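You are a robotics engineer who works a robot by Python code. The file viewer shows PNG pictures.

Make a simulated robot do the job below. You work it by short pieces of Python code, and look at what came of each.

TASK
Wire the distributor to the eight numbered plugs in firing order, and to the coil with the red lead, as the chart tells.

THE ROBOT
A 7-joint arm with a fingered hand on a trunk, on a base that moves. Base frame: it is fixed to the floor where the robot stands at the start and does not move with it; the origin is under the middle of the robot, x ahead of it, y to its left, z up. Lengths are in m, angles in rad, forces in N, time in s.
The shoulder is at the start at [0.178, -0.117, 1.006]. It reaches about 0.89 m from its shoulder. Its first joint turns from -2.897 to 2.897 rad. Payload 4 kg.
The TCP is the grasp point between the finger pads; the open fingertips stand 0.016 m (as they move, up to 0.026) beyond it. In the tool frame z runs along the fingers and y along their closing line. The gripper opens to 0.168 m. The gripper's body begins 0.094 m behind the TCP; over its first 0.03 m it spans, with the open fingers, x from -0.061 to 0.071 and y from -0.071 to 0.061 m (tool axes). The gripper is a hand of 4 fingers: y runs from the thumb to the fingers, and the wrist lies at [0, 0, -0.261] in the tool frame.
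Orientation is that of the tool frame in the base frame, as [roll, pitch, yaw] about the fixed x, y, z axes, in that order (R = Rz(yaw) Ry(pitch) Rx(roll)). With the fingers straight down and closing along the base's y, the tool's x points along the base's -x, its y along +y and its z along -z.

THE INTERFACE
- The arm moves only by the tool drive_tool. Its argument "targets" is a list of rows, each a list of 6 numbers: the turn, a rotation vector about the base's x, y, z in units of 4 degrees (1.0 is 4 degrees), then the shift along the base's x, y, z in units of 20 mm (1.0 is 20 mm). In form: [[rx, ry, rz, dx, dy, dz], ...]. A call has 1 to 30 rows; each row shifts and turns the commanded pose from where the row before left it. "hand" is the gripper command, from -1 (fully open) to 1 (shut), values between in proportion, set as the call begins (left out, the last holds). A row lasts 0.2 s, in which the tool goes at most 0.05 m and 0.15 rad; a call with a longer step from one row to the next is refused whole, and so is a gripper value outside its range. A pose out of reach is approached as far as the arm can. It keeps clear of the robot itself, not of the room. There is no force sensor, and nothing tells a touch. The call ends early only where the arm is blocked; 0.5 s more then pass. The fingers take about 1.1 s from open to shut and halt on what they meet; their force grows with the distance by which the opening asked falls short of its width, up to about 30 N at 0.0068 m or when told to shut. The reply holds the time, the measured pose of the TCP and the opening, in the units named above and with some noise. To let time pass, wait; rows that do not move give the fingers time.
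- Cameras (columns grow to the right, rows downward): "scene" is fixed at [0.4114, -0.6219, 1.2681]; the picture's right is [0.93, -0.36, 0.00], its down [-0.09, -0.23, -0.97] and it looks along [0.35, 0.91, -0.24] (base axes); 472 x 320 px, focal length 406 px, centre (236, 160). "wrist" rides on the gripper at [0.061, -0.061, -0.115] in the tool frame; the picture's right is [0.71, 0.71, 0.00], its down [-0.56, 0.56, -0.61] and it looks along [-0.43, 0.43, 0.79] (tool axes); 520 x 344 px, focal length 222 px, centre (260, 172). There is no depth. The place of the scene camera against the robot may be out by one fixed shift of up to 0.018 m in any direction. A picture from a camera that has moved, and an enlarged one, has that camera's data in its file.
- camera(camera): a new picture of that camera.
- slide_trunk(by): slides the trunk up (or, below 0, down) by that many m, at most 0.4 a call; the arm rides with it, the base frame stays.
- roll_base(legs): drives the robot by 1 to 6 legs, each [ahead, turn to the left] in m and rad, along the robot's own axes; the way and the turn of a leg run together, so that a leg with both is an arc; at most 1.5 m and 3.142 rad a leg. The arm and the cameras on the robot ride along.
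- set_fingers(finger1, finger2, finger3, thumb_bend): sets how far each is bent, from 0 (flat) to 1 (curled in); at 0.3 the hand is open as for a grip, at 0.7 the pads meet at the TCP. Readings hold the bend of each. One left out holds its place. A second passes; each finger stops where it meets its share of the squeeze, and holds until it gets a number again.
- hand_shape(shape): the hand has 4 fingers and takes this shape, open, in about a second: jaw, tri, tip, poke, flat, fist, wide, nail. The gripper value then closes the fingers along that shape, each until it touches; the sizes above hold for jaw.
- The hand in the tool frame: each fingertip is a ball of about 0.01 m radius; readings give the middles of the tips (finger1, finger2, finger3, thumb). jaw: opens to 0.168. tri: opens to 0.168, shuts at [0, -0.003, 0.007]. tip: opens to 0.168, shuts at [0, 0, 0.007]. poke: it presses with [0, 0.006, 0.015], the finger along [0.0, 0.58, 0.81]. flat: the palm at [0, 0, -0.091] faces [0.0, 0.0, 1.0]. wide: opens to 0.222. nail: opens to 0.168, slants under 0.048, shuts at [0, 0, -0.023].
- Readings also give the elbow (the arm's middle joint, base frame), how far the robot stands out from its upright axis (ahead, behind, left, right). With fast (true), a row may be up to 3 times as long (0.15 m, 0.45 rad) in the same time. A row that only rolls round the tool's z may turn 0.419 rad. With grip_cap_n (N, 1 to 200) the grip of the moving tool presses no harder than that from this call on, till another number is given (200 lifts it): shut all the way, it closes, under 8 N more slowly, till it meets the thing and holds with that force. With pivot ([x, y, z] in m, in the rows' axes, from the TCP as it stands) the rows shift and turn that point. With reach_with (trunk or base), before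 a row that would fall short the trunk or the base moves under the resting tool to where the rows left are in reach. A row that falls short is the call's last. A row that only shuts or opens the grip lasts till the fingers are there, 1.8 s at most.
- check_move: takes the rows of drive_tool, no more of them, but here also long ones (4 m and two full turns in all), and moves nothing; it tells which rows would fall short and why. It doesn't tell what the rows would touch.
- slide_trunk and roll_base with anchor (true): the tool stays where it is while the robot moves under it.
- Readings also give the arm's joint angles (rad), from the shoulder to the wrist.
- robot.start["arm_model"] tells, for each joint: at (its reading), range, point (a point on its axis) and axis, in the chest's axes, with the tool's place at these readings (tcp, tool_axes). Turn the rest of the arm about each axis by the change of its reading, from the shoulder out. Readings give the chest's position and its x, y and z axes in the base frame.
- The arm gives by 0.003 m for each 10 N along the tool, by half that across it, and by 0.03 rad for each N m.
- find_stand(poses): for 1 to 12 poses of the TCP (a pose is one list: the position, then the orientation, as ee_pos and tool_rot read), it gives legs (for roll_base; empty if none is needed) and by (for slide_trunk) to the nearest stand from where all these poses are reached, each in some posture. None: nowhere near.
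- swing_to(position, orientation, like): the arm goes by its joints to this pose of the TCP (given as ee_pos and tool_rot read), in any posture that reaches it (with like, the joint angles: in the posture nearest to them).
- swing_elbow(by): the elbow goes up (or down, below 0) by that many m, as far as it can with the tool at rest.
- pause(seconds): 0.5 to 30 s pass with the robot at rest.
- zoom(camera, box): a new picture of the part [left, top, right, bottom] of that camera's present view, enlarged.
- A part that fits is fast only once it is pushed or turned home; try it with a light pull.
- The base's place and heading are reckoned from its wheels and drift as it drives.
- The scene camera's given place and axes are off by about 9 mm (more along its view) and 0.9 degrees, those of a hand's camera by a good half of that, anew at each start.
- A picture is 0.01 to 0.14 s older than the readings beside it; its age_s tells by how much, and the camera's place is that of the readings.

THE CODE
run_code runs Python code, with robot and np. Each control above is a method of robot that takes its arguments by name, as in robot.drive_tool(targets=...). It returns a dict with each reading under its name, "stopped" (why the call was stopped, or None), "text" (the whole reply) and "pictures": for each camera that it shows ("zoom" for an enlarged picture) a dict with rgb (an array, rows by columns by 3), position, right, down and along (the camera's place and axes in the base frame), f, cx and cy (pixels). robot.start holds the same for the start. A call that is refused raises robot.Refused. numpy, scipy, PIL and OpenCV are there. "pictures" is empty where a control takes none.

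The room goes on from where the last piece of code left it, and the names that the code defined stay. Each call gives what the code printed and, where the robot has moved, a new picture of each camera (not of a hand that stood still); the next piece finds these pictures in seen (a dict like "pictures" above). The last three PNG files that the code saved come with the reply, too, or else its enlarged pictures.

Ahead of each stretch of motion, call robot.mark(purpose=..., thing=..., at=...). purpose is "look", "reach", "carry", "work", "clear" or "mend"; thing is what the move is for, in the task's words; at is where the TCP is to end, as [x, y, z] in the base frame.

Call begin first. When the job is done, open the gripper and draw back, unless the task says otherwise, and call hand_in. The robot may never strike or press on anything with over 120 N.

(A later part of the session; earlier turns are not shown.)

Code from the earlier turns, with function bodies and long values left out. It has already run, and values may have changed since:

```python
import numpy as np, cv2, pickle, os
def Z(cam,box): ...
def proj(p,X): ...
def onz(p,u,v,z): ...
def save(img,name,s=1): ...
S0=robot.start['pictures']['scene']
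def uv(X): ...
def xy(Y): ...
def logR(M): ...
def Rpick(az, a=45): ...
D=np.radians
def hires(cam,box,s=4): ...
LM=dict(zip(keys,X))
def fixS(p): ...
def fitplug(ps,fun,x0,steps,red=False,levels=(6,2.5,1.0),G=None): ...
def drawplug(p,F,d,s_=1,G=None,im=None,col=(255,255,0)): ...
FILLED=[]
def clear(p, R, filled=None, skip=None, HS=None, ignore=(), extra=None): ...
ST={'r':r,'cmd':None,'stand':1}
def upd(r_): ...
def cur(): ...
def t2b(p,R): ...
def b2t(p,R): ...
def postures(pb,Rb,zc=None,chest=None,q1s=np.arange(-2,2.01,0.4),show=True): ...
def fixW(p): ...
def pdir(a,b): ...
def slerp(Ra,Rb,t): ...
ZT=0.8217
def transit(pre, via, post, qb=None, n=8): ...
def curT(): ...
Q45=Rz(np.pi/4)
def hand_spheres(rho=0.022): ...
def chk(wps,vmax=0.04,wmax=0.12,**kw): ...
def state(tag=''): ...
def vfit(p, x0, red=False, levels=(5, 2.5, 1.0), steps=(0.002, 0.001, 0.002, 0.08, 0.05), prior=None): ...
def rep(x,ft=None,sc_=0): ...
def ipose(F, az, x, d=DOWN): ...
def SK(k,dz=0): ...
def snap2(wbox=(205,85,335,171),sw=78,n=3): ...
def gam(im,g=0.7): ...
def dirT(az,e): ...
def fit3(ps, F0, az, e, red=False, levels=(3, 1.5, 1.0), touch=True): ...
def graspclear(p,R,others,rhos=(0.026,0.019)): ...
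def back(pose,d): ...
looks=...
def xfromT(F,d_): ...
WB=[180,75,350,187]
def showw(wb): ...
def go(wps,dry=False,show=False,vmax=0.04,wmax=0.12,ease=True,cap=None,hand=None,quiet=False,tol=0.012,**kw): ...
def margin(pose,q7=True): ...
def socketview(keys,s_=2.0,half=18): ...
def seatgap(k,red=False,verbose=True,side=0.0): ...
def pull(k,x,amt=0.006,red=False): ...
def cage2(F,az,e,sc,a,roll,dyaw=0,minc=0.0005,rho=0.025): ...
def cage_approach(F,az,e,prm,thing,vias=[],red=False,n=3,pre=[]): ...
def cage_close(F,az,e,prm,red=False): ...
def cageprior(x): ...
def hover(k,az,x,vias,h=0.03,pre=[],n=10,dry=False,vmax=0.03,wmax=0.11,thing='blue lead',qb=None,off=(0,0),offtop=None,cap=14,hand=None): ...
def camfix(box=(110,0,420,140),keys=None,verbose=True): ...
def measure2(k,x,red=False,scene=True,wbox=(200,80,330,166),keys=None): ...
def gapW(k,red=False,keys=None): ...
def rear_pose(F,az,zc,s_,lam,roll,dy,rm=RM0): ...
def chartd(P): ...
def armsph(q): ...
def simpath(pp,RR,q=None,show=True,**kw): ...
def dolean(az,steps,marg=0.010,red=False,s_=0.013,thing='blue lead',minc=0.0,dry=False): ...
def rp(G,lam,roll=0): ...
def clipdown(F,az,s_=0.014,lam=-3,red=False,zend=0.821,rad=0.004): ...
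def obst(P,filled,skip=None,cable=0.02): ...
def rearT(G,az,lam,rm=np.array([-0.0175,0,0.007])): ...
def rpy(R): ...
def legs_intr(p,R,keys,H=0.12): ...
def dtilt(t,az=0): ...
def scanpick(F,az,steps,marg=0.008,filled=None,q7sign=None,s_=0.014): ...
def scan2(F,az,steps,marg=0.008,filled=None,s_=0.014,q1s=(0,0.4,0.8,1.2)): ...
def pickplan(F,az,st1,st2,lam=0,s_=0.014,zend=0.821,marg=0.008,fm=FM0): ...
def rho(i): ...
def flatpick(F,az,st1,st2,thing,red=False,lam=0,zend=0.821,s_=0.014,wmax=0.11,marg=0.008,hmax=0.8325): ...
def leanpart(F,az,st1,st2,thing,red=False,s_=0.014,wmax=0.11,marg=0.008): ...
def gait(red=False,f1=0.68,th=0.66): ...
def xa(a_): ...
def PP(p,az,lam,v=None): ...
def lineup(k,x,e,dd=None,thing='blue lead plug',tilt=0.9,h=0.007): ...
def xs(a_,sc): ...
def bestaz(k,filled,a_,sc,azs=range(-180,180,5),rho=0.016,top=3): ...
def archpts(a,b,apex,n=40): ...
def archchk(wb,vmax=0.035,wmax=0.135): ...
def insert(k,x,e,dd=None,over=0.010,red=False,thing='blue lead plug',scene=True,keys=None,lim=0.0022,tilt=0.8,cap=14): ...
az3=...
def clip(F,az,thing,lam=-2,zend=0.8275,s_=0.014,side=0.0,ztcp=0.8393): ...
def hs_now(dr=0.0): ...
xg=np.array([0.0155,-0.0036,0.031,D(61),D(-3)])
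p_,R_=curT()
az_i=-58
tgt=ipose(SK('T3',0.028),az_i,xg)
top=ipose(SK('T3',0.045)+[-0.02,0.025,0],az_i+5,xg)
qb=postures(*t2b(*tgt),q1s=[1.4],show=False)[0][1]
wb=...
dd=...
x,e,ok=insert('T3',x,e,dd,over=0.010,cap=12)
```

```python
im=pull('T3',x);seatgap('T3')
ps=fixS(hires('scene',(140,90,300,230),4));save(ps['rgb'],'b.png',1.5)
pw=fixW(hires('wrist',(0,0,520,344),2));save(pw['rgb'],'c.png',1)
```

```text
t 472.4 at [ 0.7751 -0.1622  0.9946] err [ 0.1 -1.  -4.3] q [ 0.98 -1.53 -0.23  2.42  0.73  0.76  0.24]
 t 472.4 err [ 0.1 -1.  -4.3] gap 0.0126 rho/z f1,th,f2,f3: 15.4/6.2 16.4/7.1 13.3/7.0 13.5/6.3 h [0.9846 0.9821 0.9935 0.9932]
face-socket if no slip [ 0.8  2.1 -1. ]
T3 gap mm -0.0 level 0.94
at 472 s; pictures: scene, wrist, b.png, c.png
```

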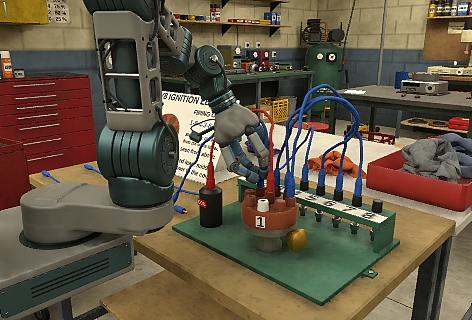

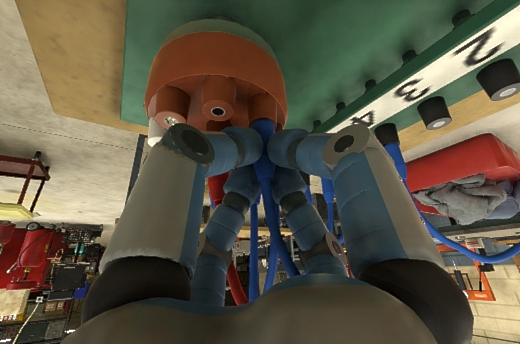

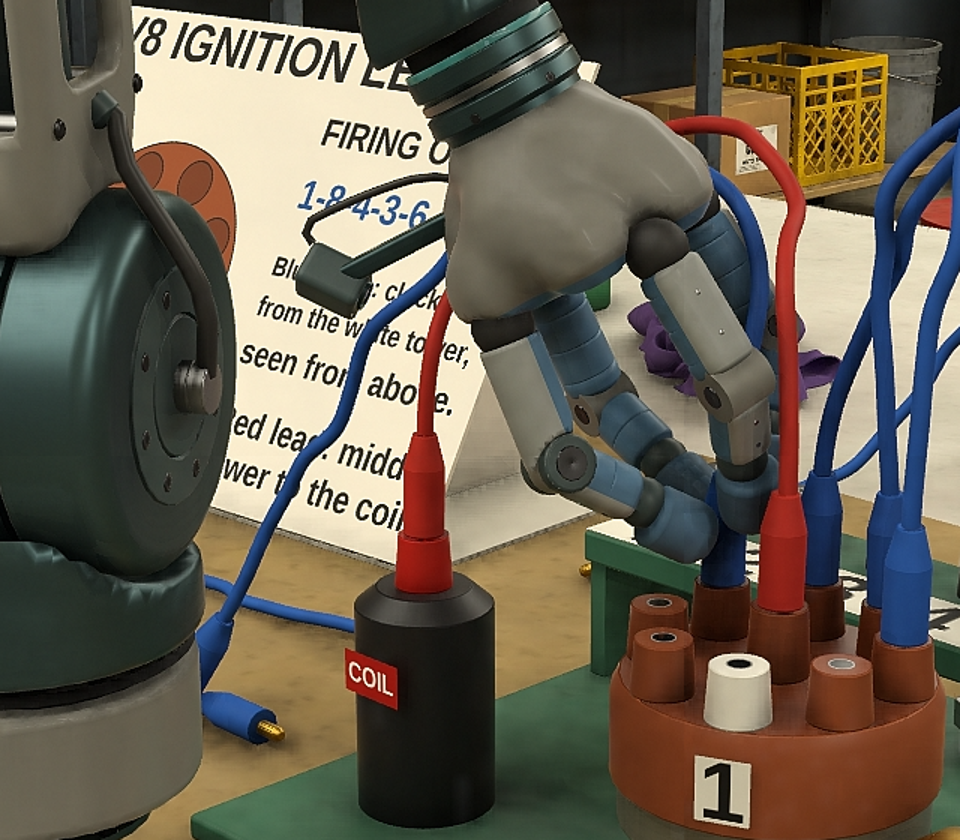

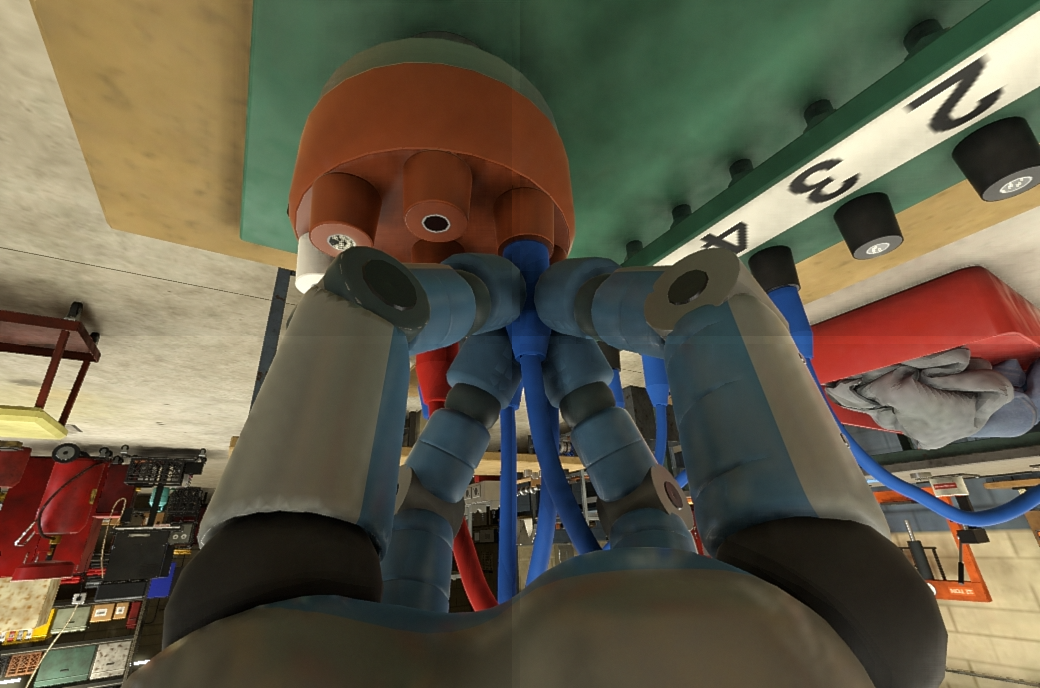

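```python
pm,Rm=b2t(*cur());Rv=Rm@Q45.T;Xd=Rv[:,0]*[1,1,0];Xd/=np.linalg.norm(Xd)
print(clear(pm,Rm,HS=hand_spheres(0.022),ignore=('T3',)))
pre=[(pm+[0,0,0.016]+0.003*Xd,Rm,0.01),(pm+[-0.004,0,0.035]+0.02*Xd,Rm,0.018)]
vw=(np.array([0.685,0.135,0.975]),Rpick(D(112),0)@Q45)
L=postures(*t2b(*vw),q1s=np.arange(-0.4,1.7,0.4))
qb=postures(*t2b(*vw),q1s=[0.9],show=False)[0][1]
wb=transit(pre,[(0.705,-0.10,1.05),(0.668,-0.02,1.045),(0.665,0.07,1.02)],[vw],qb=qb,n=7)
showw(wb);go(wb,dry=True,wmax=0.14);archchk(wb)
if chk(wb,wmax=0.14):
    robot.mark(purpose='clear',thing='plug seated in tower 3',at=[float(v) for v in wb[1][0]])
    upd(robot.drive_tool(targets=[[0,0,0,0,0,0]],hand=0.695));FILLED.append('T3')
    go(wb[:2],wmax=0.14)
    robot.mark(purpose='reach',thing='free plug of the blue lead from tower 3',at=[float(v) for v in wb[-1][0]])
    go(wb[2:],wmax=0.14,hand=0.6,cap=14);state()
    ps=fixS(hires('scene',(140,90,300,230),4));save(ps['rgb'],'b.png',1.5)
    pw=fixW(hires('wrist',(0,0,520,344),2));save(pw['rgb'],'c.png',1)
```

```text
(0.002, 'plugC', 'f3')
[ 0.   -0.81 -0.5   2.54 -0.    1.1   1.22] margin 0.03
[ 0.4  -1.36 -0.25  2.34  0.    1.04  1.37] margin 0.22
[ 0.8  -1.76  0.    2.09  0.    1.05  1.37] margin 0.47
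[ 1.2  -2.09  0.22  1.82  0.    1.1   1.3 ] margin 0.26
[ 0.774 -0.16   1.011] z [ 0.29 -0.39 -0.87] Xaz 121
[ 0.761 -0.145  1.03 ] z [ 0.29 -0.39 -0.87] Xaz 121
[ 0.722 -0.117  1.047] z [ 0.3  -0.21 -0.93] Xaz 114
[ 0.692 -0.083  1.05 ] z [ 0.27 -0.1  -0.96] Xaz 114
[ 0.672 -0.037  1.047] z [ 0.23 -0.03 -0.97] Xaz 118
[0.663 0.009 1.04 ] z [ 0.19  0.01 -0.98] Xaz 120
[0.663 0.057 1.025] z [ 0.14  0.02 -0.99] Xaz 121
[0.672 0.097 1.005] z [ 0.08  0.01 -1.  ] Xaz 118
[0.685 0.135 0.975] z [ 0.  0. -1.] Xaz 112
n 13 ikerr 0.0001 worst (0.003, 'plugC', 'f3', 0) chart (0.263, 'f2', 13) table 0.136 q [ 0.33 -1.28 -0.29  2.38  0.    1.05  1.36]
{'red': (-0.013, 'palm', 4), 'T4': (0.011, 'f2', 0), 'T5': (0.037, 'f3', 0), 'T6': (0.048, 'f3', 0)}
n 13 ikerr 0.0001 worst (0.003, 'plugC', 'f3', 0) chart (0.263, 'f2', 13) table 0.136 q [ 0.33 -1.28 -0.29  2.38  0.    1.05  1.36]
every row is in reach
t 474.7 at [ 0.7601 -0.1459  1.0266] err [-0.8 -0.9 -3. ] q [ 1.05 -1.74 -0.23  2.31  0.88  0.89  0.18]
t 477.2 at [0.6834 0.1348 0.9728] err [-1.6 -0.2 -2.2] q [ 0.65 -1.64 -0.08  2.19  0.    1.04  1.39]
 t 477.2 err [-1.6 -0.2 -2.2] gap 0.0341 rho/z f1,th,f2,f3: 25.9/7.2 27.5/6.7 26.0/6.2 26.1/7.5 h [0.9655 0.9661 0.9666 0.9654]
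at 477 s; pictures: scene, wrist, b.png, c.png
```

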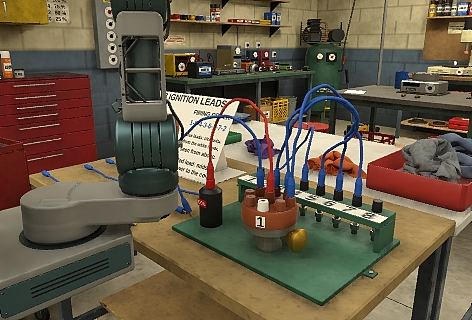

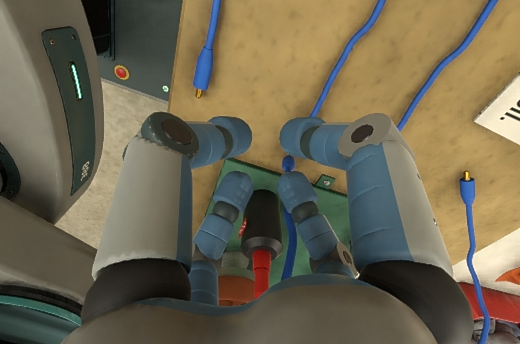

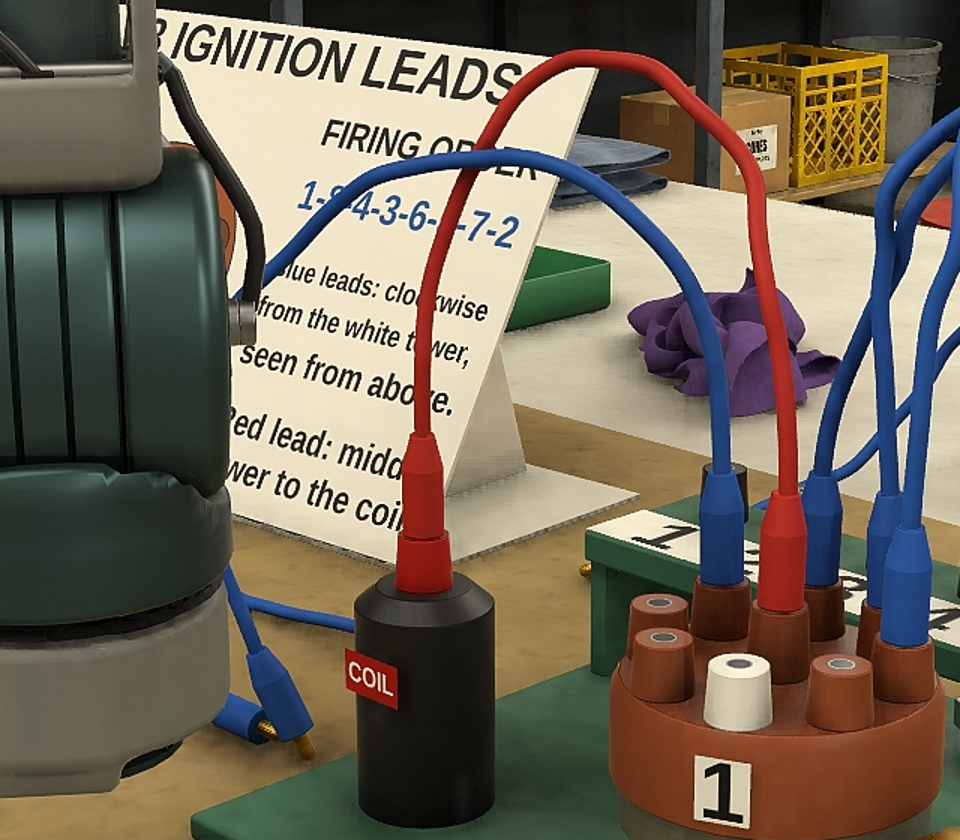

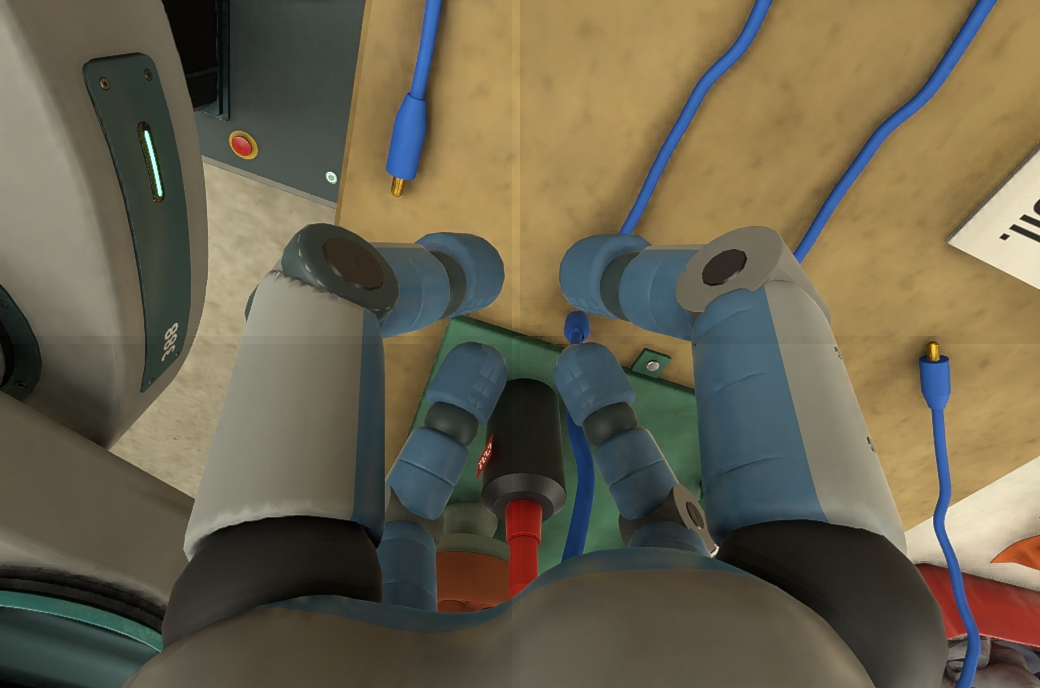

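```python
tip=uv(onz(ps,308/1.5,750/1.5,ZT+0.003));print(tip)
pw2,ps2=looks(tip+[0,0,0.02],wz=100)
F,az,e,im=fit3([pw2,ps2],tip-0.011*dirT(D(-70),D(-65)),D(-70),D(-65));save(im,'a.png',1.3)
tip5=uv(onz(pw,933,348,ZT+0.003));print(tip5)
pw3,ps3=looks(tip5,wz=100)
F5,az5,e5,im=fit3([pw3],tip5-0.011*dirT(D(130),D(-25)),D(130),D(-25));save(im,'b.png',1)
pw4=fixW(Z('wrist',[220,190,350,310]));save(gam(pw4['rgb']),'c.png',1.5)
```

```text
[0.7558 0.0609 0.8247]
F [0.7504 0.0614 0.8344] az -62.9 e -62.8 score 0.31
[1.0127 0.1411 0.8247]
F [1.017  0.1351 0.8287] az 132.0 e -19.4 score 0.46
at 477 s; pictures: a.png, b.png, c.png
```

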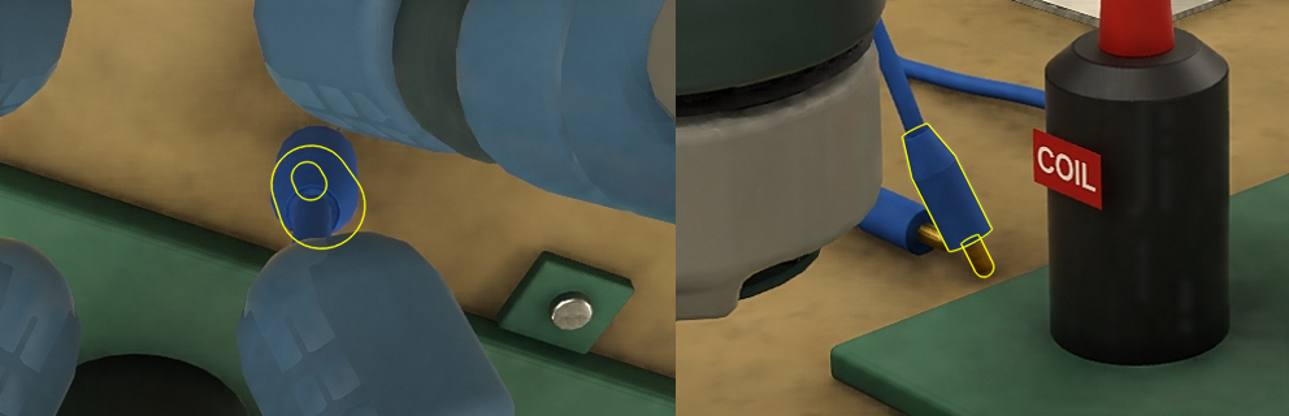

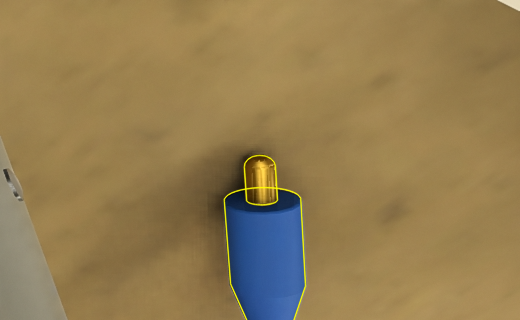

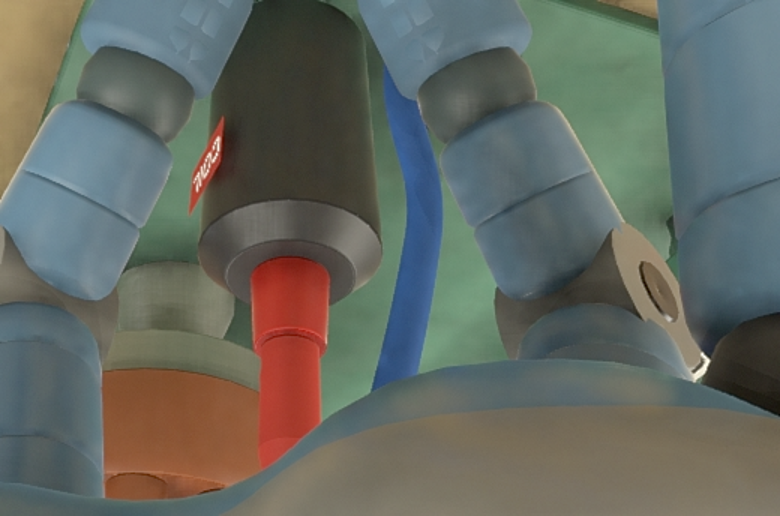

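```python
F4=np.array([0.751,0.0876,0.8297]);az4=D(-88)
for prm in ((0.026,78,180,0),(0.026,70,180,0),(0.026,78,150,0),(0.026,78,210,0),(0.026,70,210,0),(0.026,66,240,0)):
    gp,up=cage2(F,az,e,*prm);v_=gp[1]@Q45.T;m=margin(gp)
    print(prm,np.round(gp[0],3),'z',np.round(v_[:,2],2),'Xaz %.0f'%np.degrees(np.arctan2(v_[1,0],v_[0,0])),round(up,4),clear(*gp,HS=hand_spheres(0.026),ignore=('table',)),graspclear(*gp,{'L4':(F4,dirT(az4,0))}),None if m is None else (round(m[0],2),np.round(m[1],2)))
```

```text
(0.026, 78, 180, 0) [0.743 0.076 0.863] z [ 0.29 -0.56 -0.77] Xaz 117 0 (0.0313, 'board', 'f3') (np.float64(-0.0010177929300433791), 'L4', np.str_('f1')) (np.float64(0.35), array([ 0.4 , -1.72,  0.51,  2.21,  0.68,  0.85,  1.22]))
(0.026, 70, 180, 0) [0.743 0.077 0.862] z [ 0.33 -0.65 -0.68] Xaz 117 0 (0.0328, 'board', 'th') (np.float64(-0.0030913193890909872), 'L4', np.str_('f1')) (np.float64(0.46), array([ 0.4 , -1.8 ,  0.66,  2.1 ,  0.81,  0.93,  1.19]))
(0.026, 78, 150, 0) [0.742 0.075 0.863] z [ 0.37 -0.49 -0.79] Xaz 154 0 (0.0261, 'board', 'th') (np.float64(-0.0018226434838777977), 'L4', np.str_('f1')) (np.float64(0.24), array([ 0.4 , -1.78,  0.44,  2.33,  0.66,  0.74,  0.78]))
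(0.026, 78, 210, 0) [0.744 0.076 0.863] z [ 0.18 -0.59 -0.79] Xaz 80 0 (0.0298, 'board', 'f3') (np.float64(0.007663417549210426), 'L4', np.str_('th')) (np.float64(0.43), array([ 0.4 , -1.64,  0.53,  2.13,  0.66,  0.94,  1.66]))
(0.026, 70, 210, 0) [0.744 0.077 0.862] z [ 0.16 -0.69 -0.7 ] Xaz 77 0 (0.0323, 'board', 'f3') (np.float64(0.006721036725533709), 'L4', np.str_('th')) (np.float64(0.59), array([ 0.4 , -1.67,  0.7 ,  1.97,  0.8 ,  1.06,  1.57]))
(0.026, 66, 240, 0) [0.745 0.077 0.863] z [-0.04 -0.69 -0.72] Xaz 43 0 (0.036, 'board', 'f1') (np.float64(-0.005331588941216599), 'L4', np.str_('th')) (np.float64(0.7), array([ 0.4 , -1.53,  0.73,  1.84,  0.77,  1.19,  1.95]))
at 477 s; pictures: none, as the robot has not moved
```

```python
prm=(0.026,76,205,0)
gp,up=cage2(F,az,e,*prm);pg=back(gp,0.045);Rv=gp[1]@Q45.T
w1=(np.array([0.712,0.158,0.955]),slerp(curT()[1],gp[1],0.5));w2=(pg[0]+0.022*Rv[:,0]-0.015*Rv[:,2],gp[1])
wb=[t2b(*w1)+(0.025,),t2b(*w2)+(0.02,),t2b(*pg)+(0.012,)]
showw(wb);go(wb+[t2b(*gp)],dry=True,wmax=0.13)
if chk(wb+[t2b(*gp)],wmax=0.13):
    robot.mark(purpose='reach',thing='free plug of the blue lead from tower 3',at=[float(v) for v in t2b(*gp)[0]])
    go(wb,wmax=0.13,hand=0.56,cap=14);state()
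    pw,ps=looks(F-0.012*dirT(az,e));F_,az_,e_,im=fit3([pw,ps],F,az,e,levels=(5,3,1.5,1.0));save(im,'a.png',1.4);rep(xfromT(F_,dirT(az_,e_)))
```

```text
[0.712 0.158 0.955] z [ 0.14 -0.32 -0.94] Xaz 101
[0.733 0.13  0.895] z [ 0.2  -0.62 -0.76] Xaz 86
[0.735 0.104 0.897] z [ 0.2  -0.62 -0.76] Xaz 86
n 11 ikerr 0.0002 worst (0.0309, 'board', 'f3', 11) chart (0.167, 'f1', 11) table 0.013 q [ 0.35 -1.62  0.55  2.14  0.68  0.94  1.59]
n 11 ikerr 0.0002 worst (0.0309, 'board', 'f3', 11) chart (0.167, 'f1', 11) table 0.013 q [ 0.35 -1.62  0.55  2.14  0.68  0.94  1.59]
every row is in reach
t 479.7 at [0.7351 0.1053 0.8975] err [0.5 1.3 0.3] q [ 0.32 -1.65  0.5   2.07  0.77  1.07  1.52]
 t 479.7 err [0.5 1.3 0.3] gap 0.0368 rho/z f1,th,f2,f3: 27.3/7.4 28.7/7.3 27.8/6.6 28.2/7.1 h [0.8838 0.8755 0.9083 0.9005]
F [0.7495 0.0605 0.835 ] az -56.7 e -64.6 score 0.31
F [ 0.0041 -0.0015  0.0781] a 73.2 b 1.6 | s63 up34.9 r41.6 | s64 up35.9 r39.8 | s75 up-1.9 r23.5 | s75 up-2.6 r16.5 score 0.00
at 480 s; pictures: scene, wrist, a.png
```

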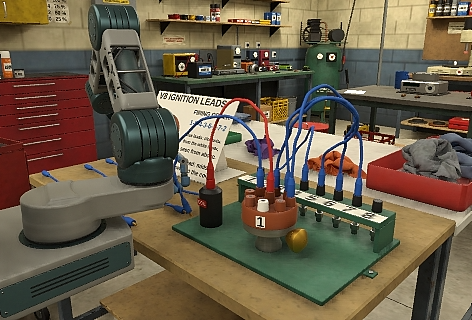

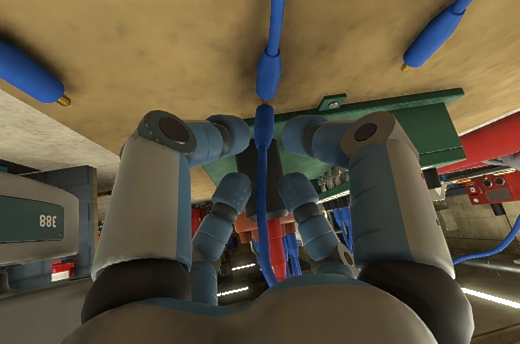

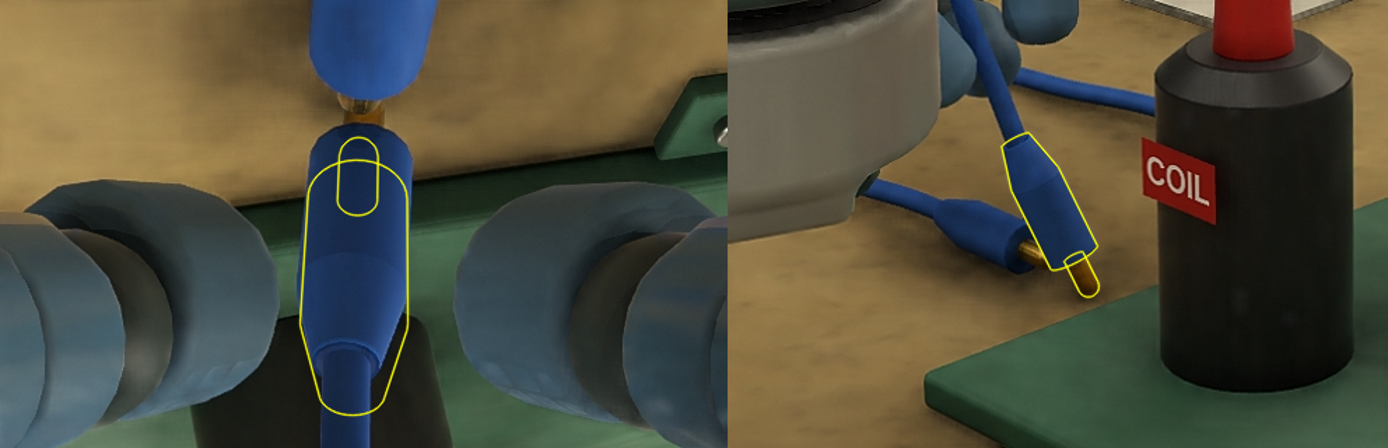

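```python
F1,az1,e1,im1=fit3([pw],F_+[0,0.006,0],az_,e_,levels=(5,3,1.5,1.0));rep(xfromT(F1,dirT(az1,e1)))
F2,az2,e2,im2=fit3([pw,ps],F1,az1,e1,levels=(5,3,1.5,1.0),touch=False);rep(xfromT(F2,dirT(az2,e2)))
save(np.hstack([im1,drawplug(ps,xy(F1),xy(dirT(az1,e1)))[:320]]),'a.png',1.4);save(im2,'b.png',1.4)
```

```text
F [0.7498 0.0678 0.8332] az -52.9 e -63.7 score 0.32
F [ 0.0109 -0.0009  0.0751] a 73.1 b 3.5 | s61 up27.5 r36.6 | s63 up28.5 r32.5 | s73 up-9.2 r26.9 | s75 up-9.9 r17.5 score 0.00
F [0.7518 0.0599 0.828 ] az -40.7 e -68.7 score 0.29
F [ 0.0081 -0.0006  0.0843] a 66.1 b 4.0 | s64 up41.2 r48.1 | s67 up42.2 r44.9 | s81 up6.3 r27.0 | s83 up5.5 r14.5 score 0.00
at 480 s; pictures: a.png, b.png
```

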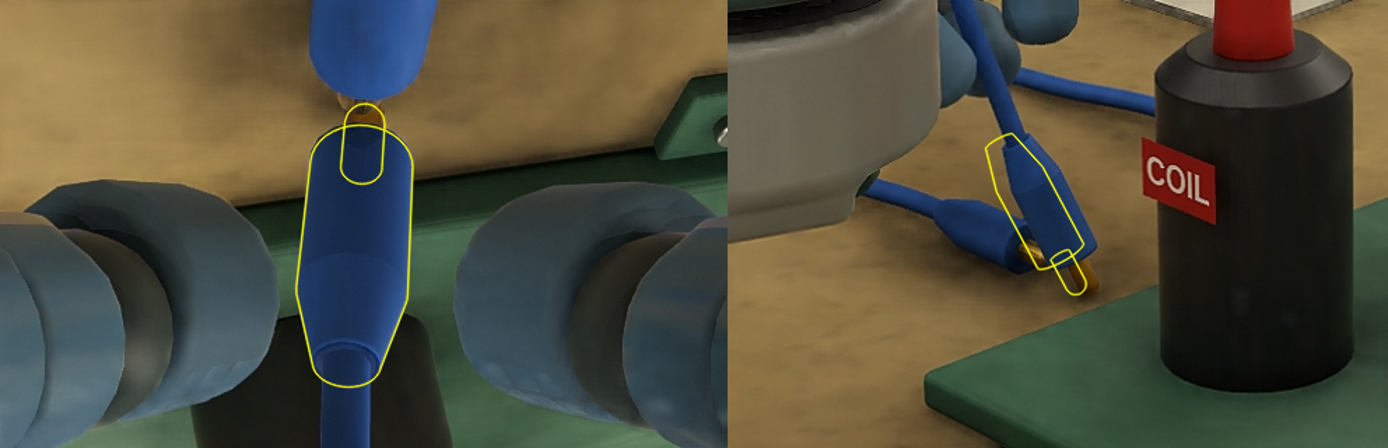

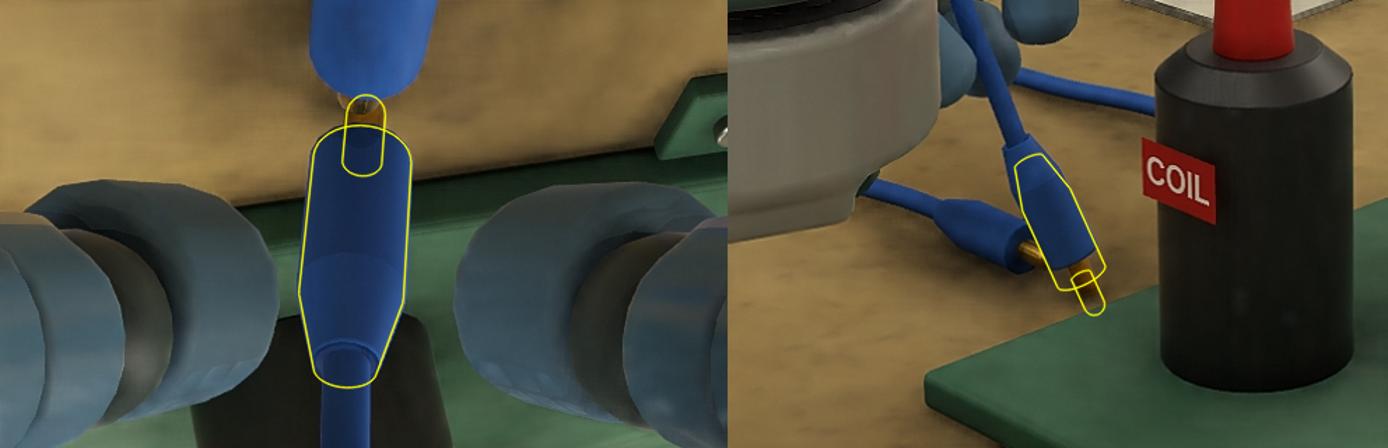

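```python
F=np.array([0.7505,0.0655,0.8335]);az=D(-56);e=D(-64.5)
best=None
for rl in range(195,230,3):
    gp,up=cage2(F,az,e,0.0235,74,rl,0);dR=np.linalg.norm(logR(gp[1]@curT()[1].T))
    if best is None or dR<best[0]: best=(dR,rl)
prm=(0.0235,74,best[1],0);gp,up=cage2(F,az,e,*prm);print(best,np.round(gp[0],4),graspclear(*gp,{'L4':(F4,dirT(az4,0))},rhos=(0.028,0.019)))
off=cur()[0]-ST['cmd'][0];off[2]=np.clip(off[2],-0.001,0.001);A,B=t2b(*back(gp,0.02)),t2b(*gp)
go([(A[0]-off,A[1],0.015),(B[0]-off,B[1],0.008)]);state()
w=fixW(Z('wrist',WB));x0=xfromT(F,dirT(az,e));x,im=vfit(w,x0,levels=(4,2,1.0));save(im,'a.png',1.4)
pw,ps=looks(F-0.012*dirT(az,e));F_,az_,e_,im=fit3([pw,ps],F,az,e,levels=(4,2,1.0));save(im,'b.png',1.4);rep(xfromT(F_,dirT(az_,e_)))
```

```text
(np.float64(0.04267270281626321), 210) [0.7432 0.0781 0.8601] (np.float64(0.004085346771453682), 'L4', np.str_('f1'))
t 481.3 at [0.7424 0.0771 0.8589] err [-0.2  0.3 -0.9] q [ 0.4  -1.69  0.57  2.14  0.68  0.91  1.6 ]
 t 481.3 err [-0.2  0.3 -0.9] gap 0.0368 rho/z f1,th,f2,f3: 27.3/7.4 28.7/7.3 27.8/6.6 28.2/7.1 h [0.8457 0.8366 0.87   0.8614]
F [0.0062 0.0001 0.0294] a 70.2 b 2.2 | s16 up19.7 r28.0 | s17 up20.6 r28.7 | s29 up-16.4 r26.6 | s31 up-17.1 r25.5 score 0.34
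F [0.7515 0.0631 0.8342] az -51.7 e -65.0 score 0.30
F [0.0044 0.0019 0.0294] a 72.4 b 1.3 | s16 up20.8 r27.4 | s17 up21.8 r30.9 | s28 up-15.8 r24.5 | s29 up-16.5 r26.8 score 0.00
at 481 s; pictures: scene, wrist, a.png, b.png
```

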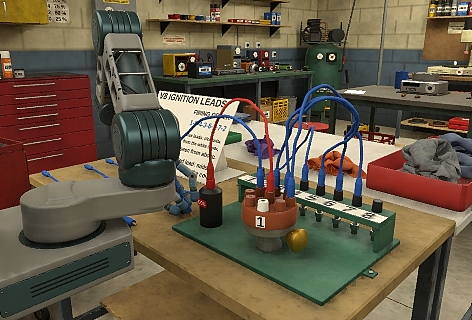

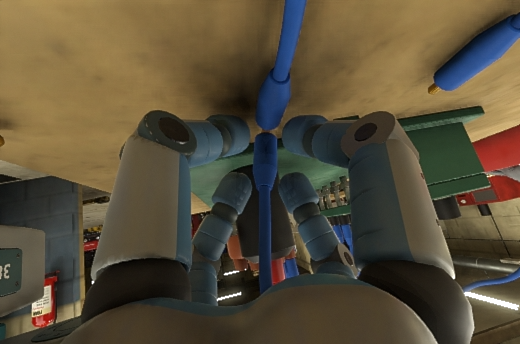

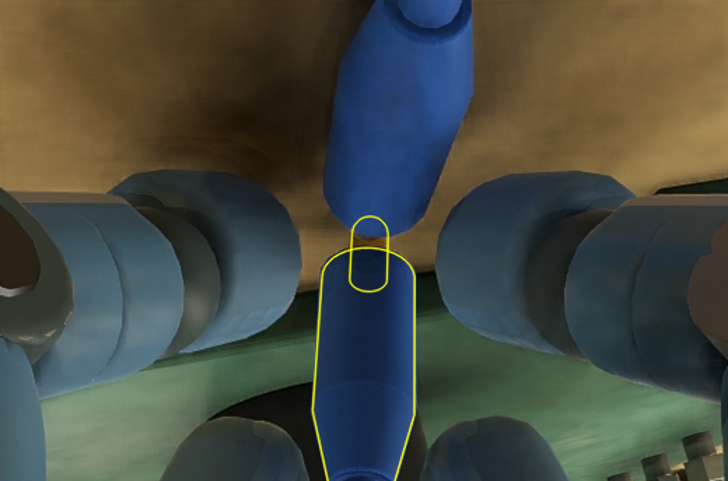

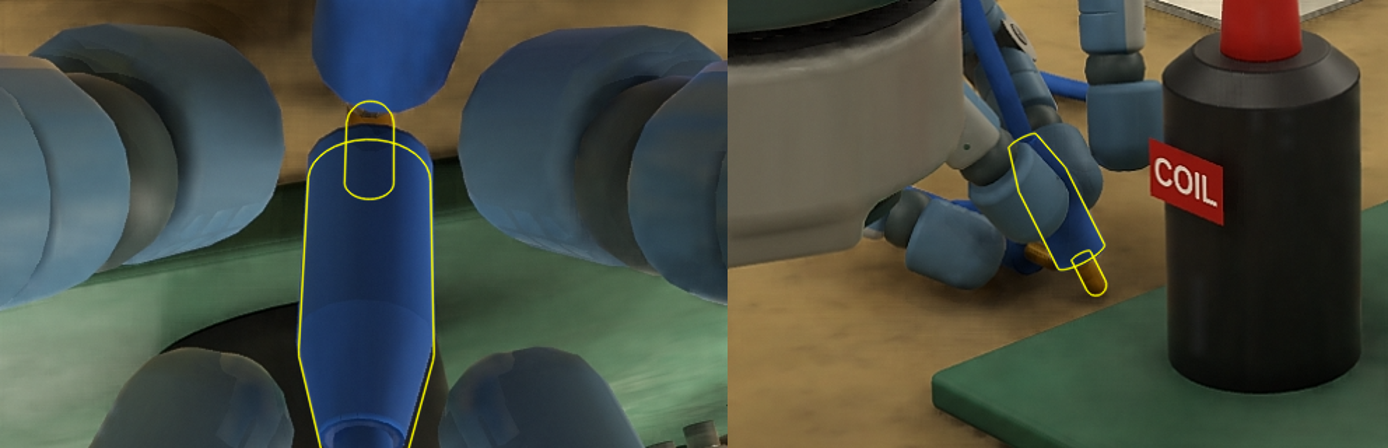

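```python
upd(robot.drive_tool(targets=[[0,0,0,0,0,0]],hand=1,grip_cap_n=7));state()
w=fixW(Z('wrist',WB));x,im=vfit(w,np.array([0.007,0,0.029,D(72),0]),prior=cageprior,levels=(3,1.2));save(im,'b.png',1.5)
xg=x.copy();p_,R_=curT();az_i=-85
print([(a_,clear(*ipose(SK('P3'),a_,xg),HS=hs_now(),ignore=('P3',))[:2]) for a_ in range(-110,-40,10)])
tgt=ipose(SK('P3',0.028),az_i,xg);top=ipose(SK('P3',0.06)+[-0.003,0.008,0],az_i,xg)
L=postures(*t2b(*tgt),q1s=np.arange(-0.8,1.3,0.4))
qb=postures(*t2b(*tgt),q1s=[0.4],show=False)[0][1]
wb=transit([(p_+[-0.003,0.008,0.04],R_,0.02)],[(0.735,0.075,1.05),(0.76,0.02,1.19),(0.84,-0.035,1.19),(0.925,-0.08,1.09)],[top+(0.03,),tgt+(0.015,)],qb=qb,n=12)
showw(wb);go(wb,dry=True,show=True,wmax=0.135,vmax=0.04);archchk(wb);ok=chk(wb,wmax=0.135,vmax=0.04)
```

```text
t 483.0 err [-0.2  0.3 -1.1] gap 0.0133 rho/z f1,th,f2,f3: 14.6/6.1 17.0/7.1 15.6/7.4 17.0/6.3 h [0.8498 0.8433 0.8622 0.8586]
F [ 0.0084 -0.0006  0.0257] a 66.8 b 2.9 | s17 up9.6 r15.0 | s16 up10.8 r15.0 | s24 up-10.7 r16.7 | s26 up-11.1 r15.1 score 0.14
[(-110, (0.0147, 'plugP4')), (-100, (0.018, 'P2')), (-90, (0.0201, 'plugP4')), (-80, (0.0171, 'plugP4')), (-70, (0.0145, 'plugP4')), (-60, (0.0124, 'plugP4')), (-50, (0.0108, 'plugP4'))]
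[-0.8   0.96  0.74  1.1   0.94  1.06 -0.35] margin 0.52
[-0.4   0.46  0.49  1.51  0.8   0.98 -0.07] margin 0.67
[ 0.   -0.1   0.42  1.62  0.82  1.    0.08] margin 0.64
[ 0.4  -0.67  0.5   1.5   0.94  1.09  0.11] margin 0.52
[0.74  0.085 0.9  ] z [ 0.24 -0.6  -0.76] Xaz 87
[0.739 0.083 0.953] z [ 0.2  -0.5  -0.84] Xaz 87
[0.737 0.08  1.004] z [ 0.16 -0.36 -0.92] Xaz 87
[0.735 0.075 1.054] z [ 0.16 -0.2  -0.97] Xaz 88
[0.737 0.061 1.113] z [ 0.21 -0.01 -0.98] Xaz 89
[0.746 0.039 1.169] z [ 0.29  0.14 -0.95] Xaz 89
[0.762 0.018 1.19 ] z [ 0.34  0.15 -0.93] Xaz 89
[ 0.804 -0.013  1.19 ] z [ 0.39  0.06 -0.92] Xaz 85
[ 0.848 -0.04   1.189] z [ 0.41 -0.05 -0.91] Xaz 81
[ 0.884 -0.058  1.159] z [ 0.33 -0.17 -0.93] Xaz 81
[ 0.914 -0.073  1.111] z [ 0.21 -0.28 -0.94] Xaz 84
[ 0.936 -0.088  1.067] z [ 0.1  -0.35 -0.93] Xaz 90
[ 0.951 -0.102  1.018] z [-0.01 -0.4  -0.92] Xaz 96
[ 0.954 -0.11   0.986] z [-0.01 -0.4  -0.92] Xaz 96
0 [ 0.4  -1.7   0.57  2.14  0.68  0.91  1.61] 0.0 (0.028, 'board', 'f3')
4 [ 0.4  -1.68  0.21  2.15  0.82  1.11  1.38] 0.0001 (0.0656, 'coilb', 'f3')
8 [ 0.57 -1.67 -0.34  1.99  0.94  1.33  0.98] 0.0 (0.1044, 'plugcoil', 'f3')
12 [ 0.75 -1.46 -0.33  1.72  0.96  1.31  0.64] 0.0001 (0.1582, 'plugcoil', 'f3')
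16 [ 0.61 -1.09  0.2   1.43  1.23  1.2   0.12] 0.0001 (0.1319, 'plugP4', 'f2')
20 [ 0.5  -0.83  0.57  1.33  1.16  1.16 -0.07] 0.0 (0.03, 'plugP4', 'f3')
22 [ 0.57 -0.91  0.6   1.34  1.07  1.14  0.03] 0.0001 (0.0215, 'plugP4', 'f3')
n 22 ikerr 0.0003 worst (0.0215, 'plugP4', 'f3', 22) chart (0.169, 'f1', 0) table 0.010 q [ 0.57 -0.91  0.6   1.34  1.07  1.14  0.03]
{'red': (0.048, 'f3', 13), 'T4': (0.094, 'f3', 18), 'T5': (0.069, 'f3', 24), 'T6': (0.156, 'f3', 18)}
n 22 ikerr 0.0003 worst (0.0215, 'plugP4', 'f3', 22) chart (0.169, 'f1', 0) table 0.010 q [ 0.57 -0.91  0.6   1.34  1.07  1.14  0.03]
every row is in reach
at 483 s; pictures: scene, wrist, b.png
```

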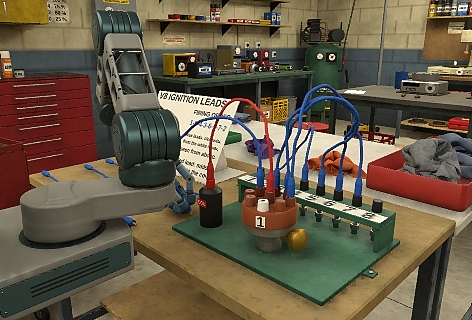

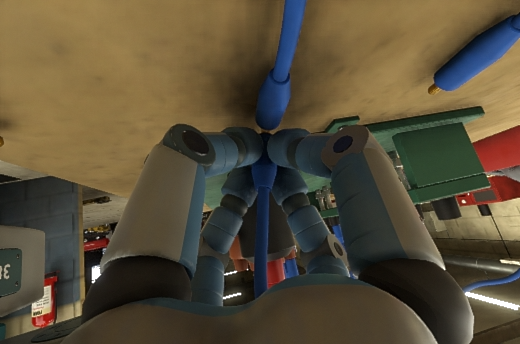

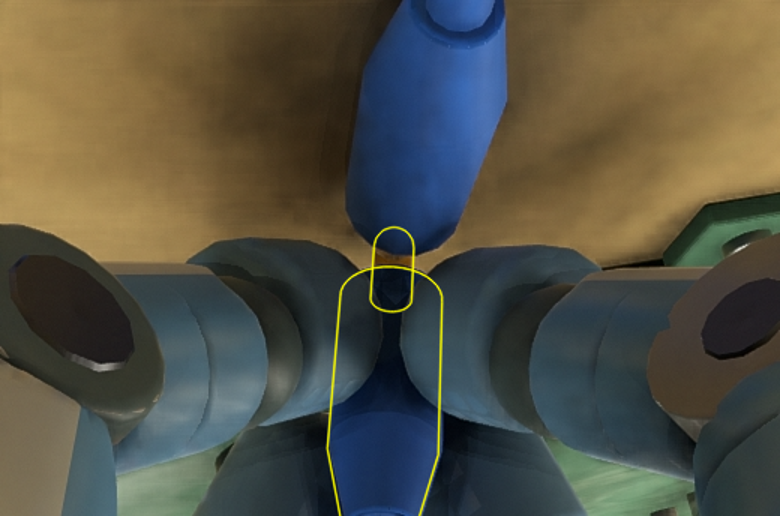

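```python
robot.mark(purpose='carry',thing='blue lead from tower 3 to plug 3',at=[float(v) for v in wb[-1][0]])
if go(wb,wmax=0.135,vmax=0.04,cap=12):
    state();w=fixW(Z('wrist',WB));x,im=vfit(w,xg,prior=cageprior,levels=(4,2,1.2))
    x,e,dd=measure2('P3',x)
    save(hires('scene',(190,70,370,230),4)['rgb'],'c.png',1.3)
```

```text
t 487.9 at [ 0.9545 -0.1111  0.9853] err [ 0.4 -1.6 -1.2] q [ 0.56 -0.88  0.59  1.36  1.07  1.13  0.03]
 t 487.9 err [ 0.4 -1.6 -1.2] gap 0.0124 rho/z f1,th,f2,f3: 14.6/6.1 16.4/6.6 14.3/7.0 16.3/5.9 h [0.975  0.9752 0.9825 0.9851]
F [ 0.0093 -0.0011  0.0221] a 73.4 b 0.1 | s15 up5.7 r12.6 | s14 up6.7 r12.4 | s20 up-14.4 r18.2 | s21 up-15.3 r18.5 score 0.18
rings ['P2', 'P3'] shift [-1.3 -1.1  1.7] rot [-0.0002 -0.0001  0.0003] rms mm 0.01
F [ 0.0102 -0.0011  0.0206] a 74.0 b 0.3 | s14 up4.2 r12.1 | s13 up5.2 r11.6 | s19 up-15.9 r19.5 | s20 up-16.8 r19.7 score 0.11
ball-socket [-2.  -2.4 20.9] d [-0.035 -0.135 -0.99 ]
at 488 s; pictures: scene, wrist, a.png, c.png
```

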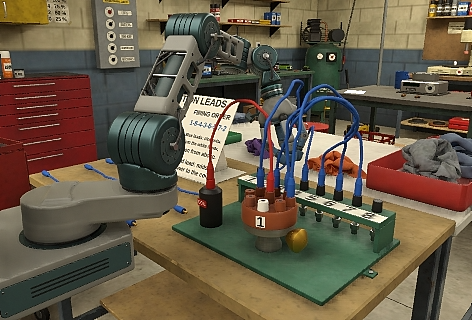

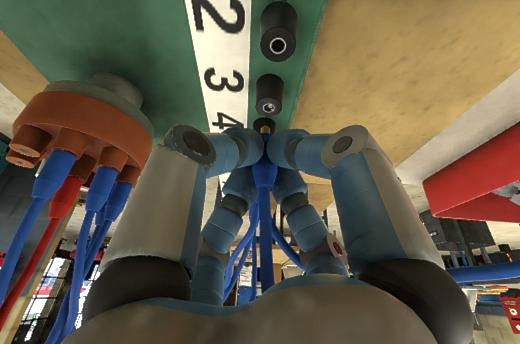

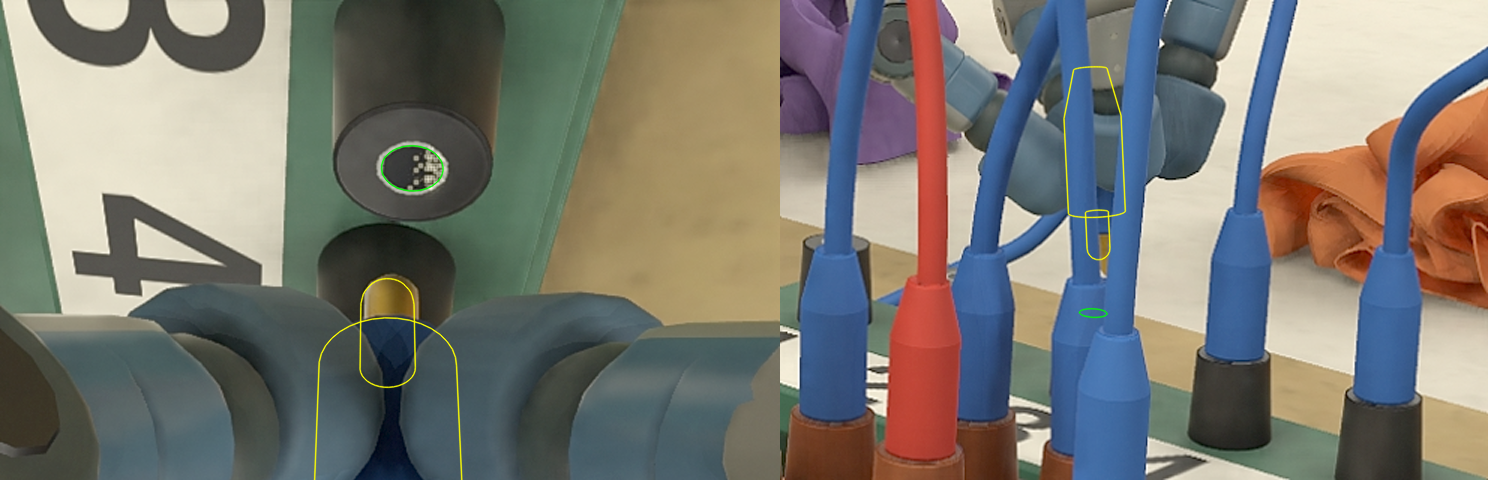

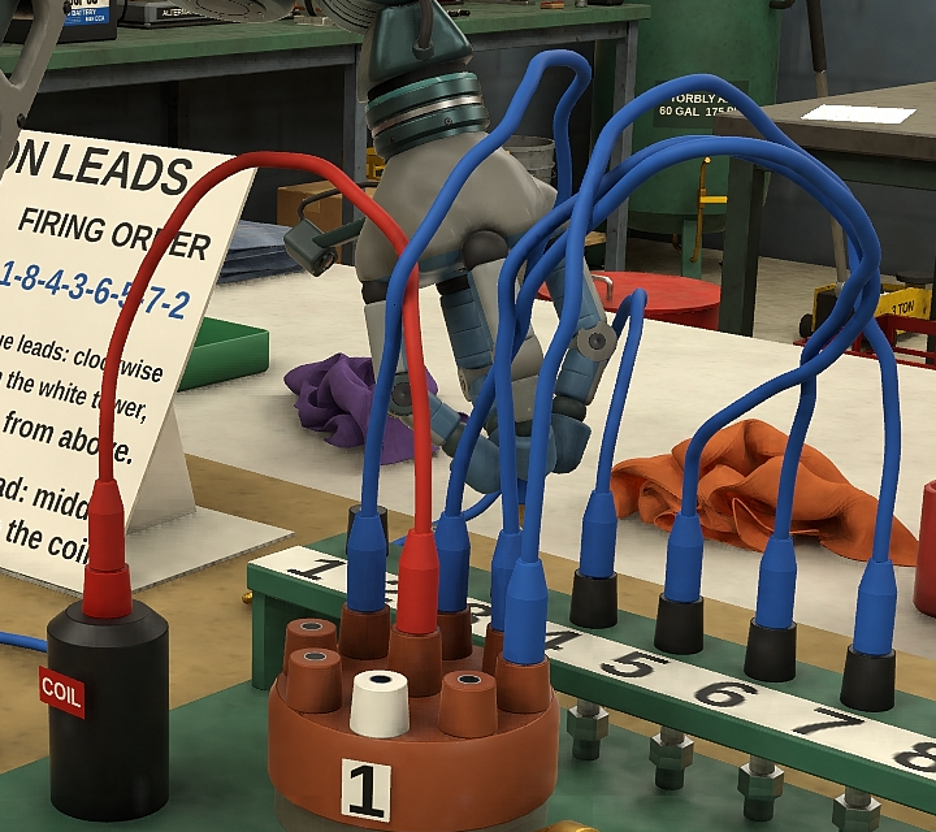

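```python
sn=snap2(wbox=(215,95,315,161),sw=40,n=1);cf=camfix();T_,Q=cf;hp,hR=sn['hp'];hp,hR=T_(hp),Q@hR;w=dict(sn['w']);w['position']=T_(w['position'])
for n_ in ('right','down','along'): w[n_]=Q@w[n_]
Rv=hR@Q45.T
u,v=proj(fixS(S0),LM['P3']+[0,0,0.024]);s=fixS(Z('scene',[u-20,v-13.5,u+20,v+13.5]));print(s['rgb'].shape)
xx=np.array([0.0093,-0.0011,0.0221,D(73.4),0.0]);rw=Rv.T@(hp+Rv@xx[:3]-w['position']);rw/=np.linalg.norm(rw);ims=[]
for dl in (0,0.002,0.004):
    x0=xx.copy();x0[:3]+=dl*rw
    def fun(y):
        dx=y[:3]-x0[:3];return hp+Rv@y[:3],Rv@pdir(y[3],y[4]),None,0.2*((dx@rw)/0.0005)**2
    y,sc_=fitplug([w],fun,x0,(.001,.001,.001,.05,.04),levels=(2.5,1.2));rep(y,sn['ft'],sc_);F_,d_=fun(y)[:2];print(np.round(uv(F_+0.0107*d_-LM['P3'])*1000,1))
    a_=drawplug(s,F_,d_,2,im=gam(cv2.resize(s['rgb'],None,fx=2,fy=2,interpolation=cv2.INTER_CUBIC)));h_,w_=a_.shape[:2];ims.append(a_[:,w_//2-200:w_//2+200])
save(np.hstack(ims),'a.png',1)
```

```text
rings ['P2', 'P3'] shift [-1.3 -1.1  1.7] rot [-0.0002 -0.0001  0.0003] rms mm 0.01
(320, 472, 3)
F [ 0.0095 -0.0012  0.0222] a 74.4 b 1.3 | s15 up5.3 r12.9 | s15 up6.3 r11.8 | s20 up-14.9 r18.9 | s22 up-15.7 r18.6 score 0.06
[-1.8 -3.8 19.7]
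F [ 0.0086 -0.0011  0.024 ] a 73.7 b 1.2 | s16 up6.8 r13.5 | s16 up7.8 r12.8 | s21 up-13.3 r17.6 | s23 up-14.1 r17.3 score 0.06
[-1.7 -5.2 18.4]
F [ 0.0076 -0.0008  0.0257] a 73.8 b -0.8 | s18 up8.2 r13.5 | s17 up9.2 r14.3 | s23 up-11.9 r15.9 | s24 up-12.8 r16.9 score 0.07
[-1.7 -6.9 17.2]
at 488 s; pictures: a.png
```

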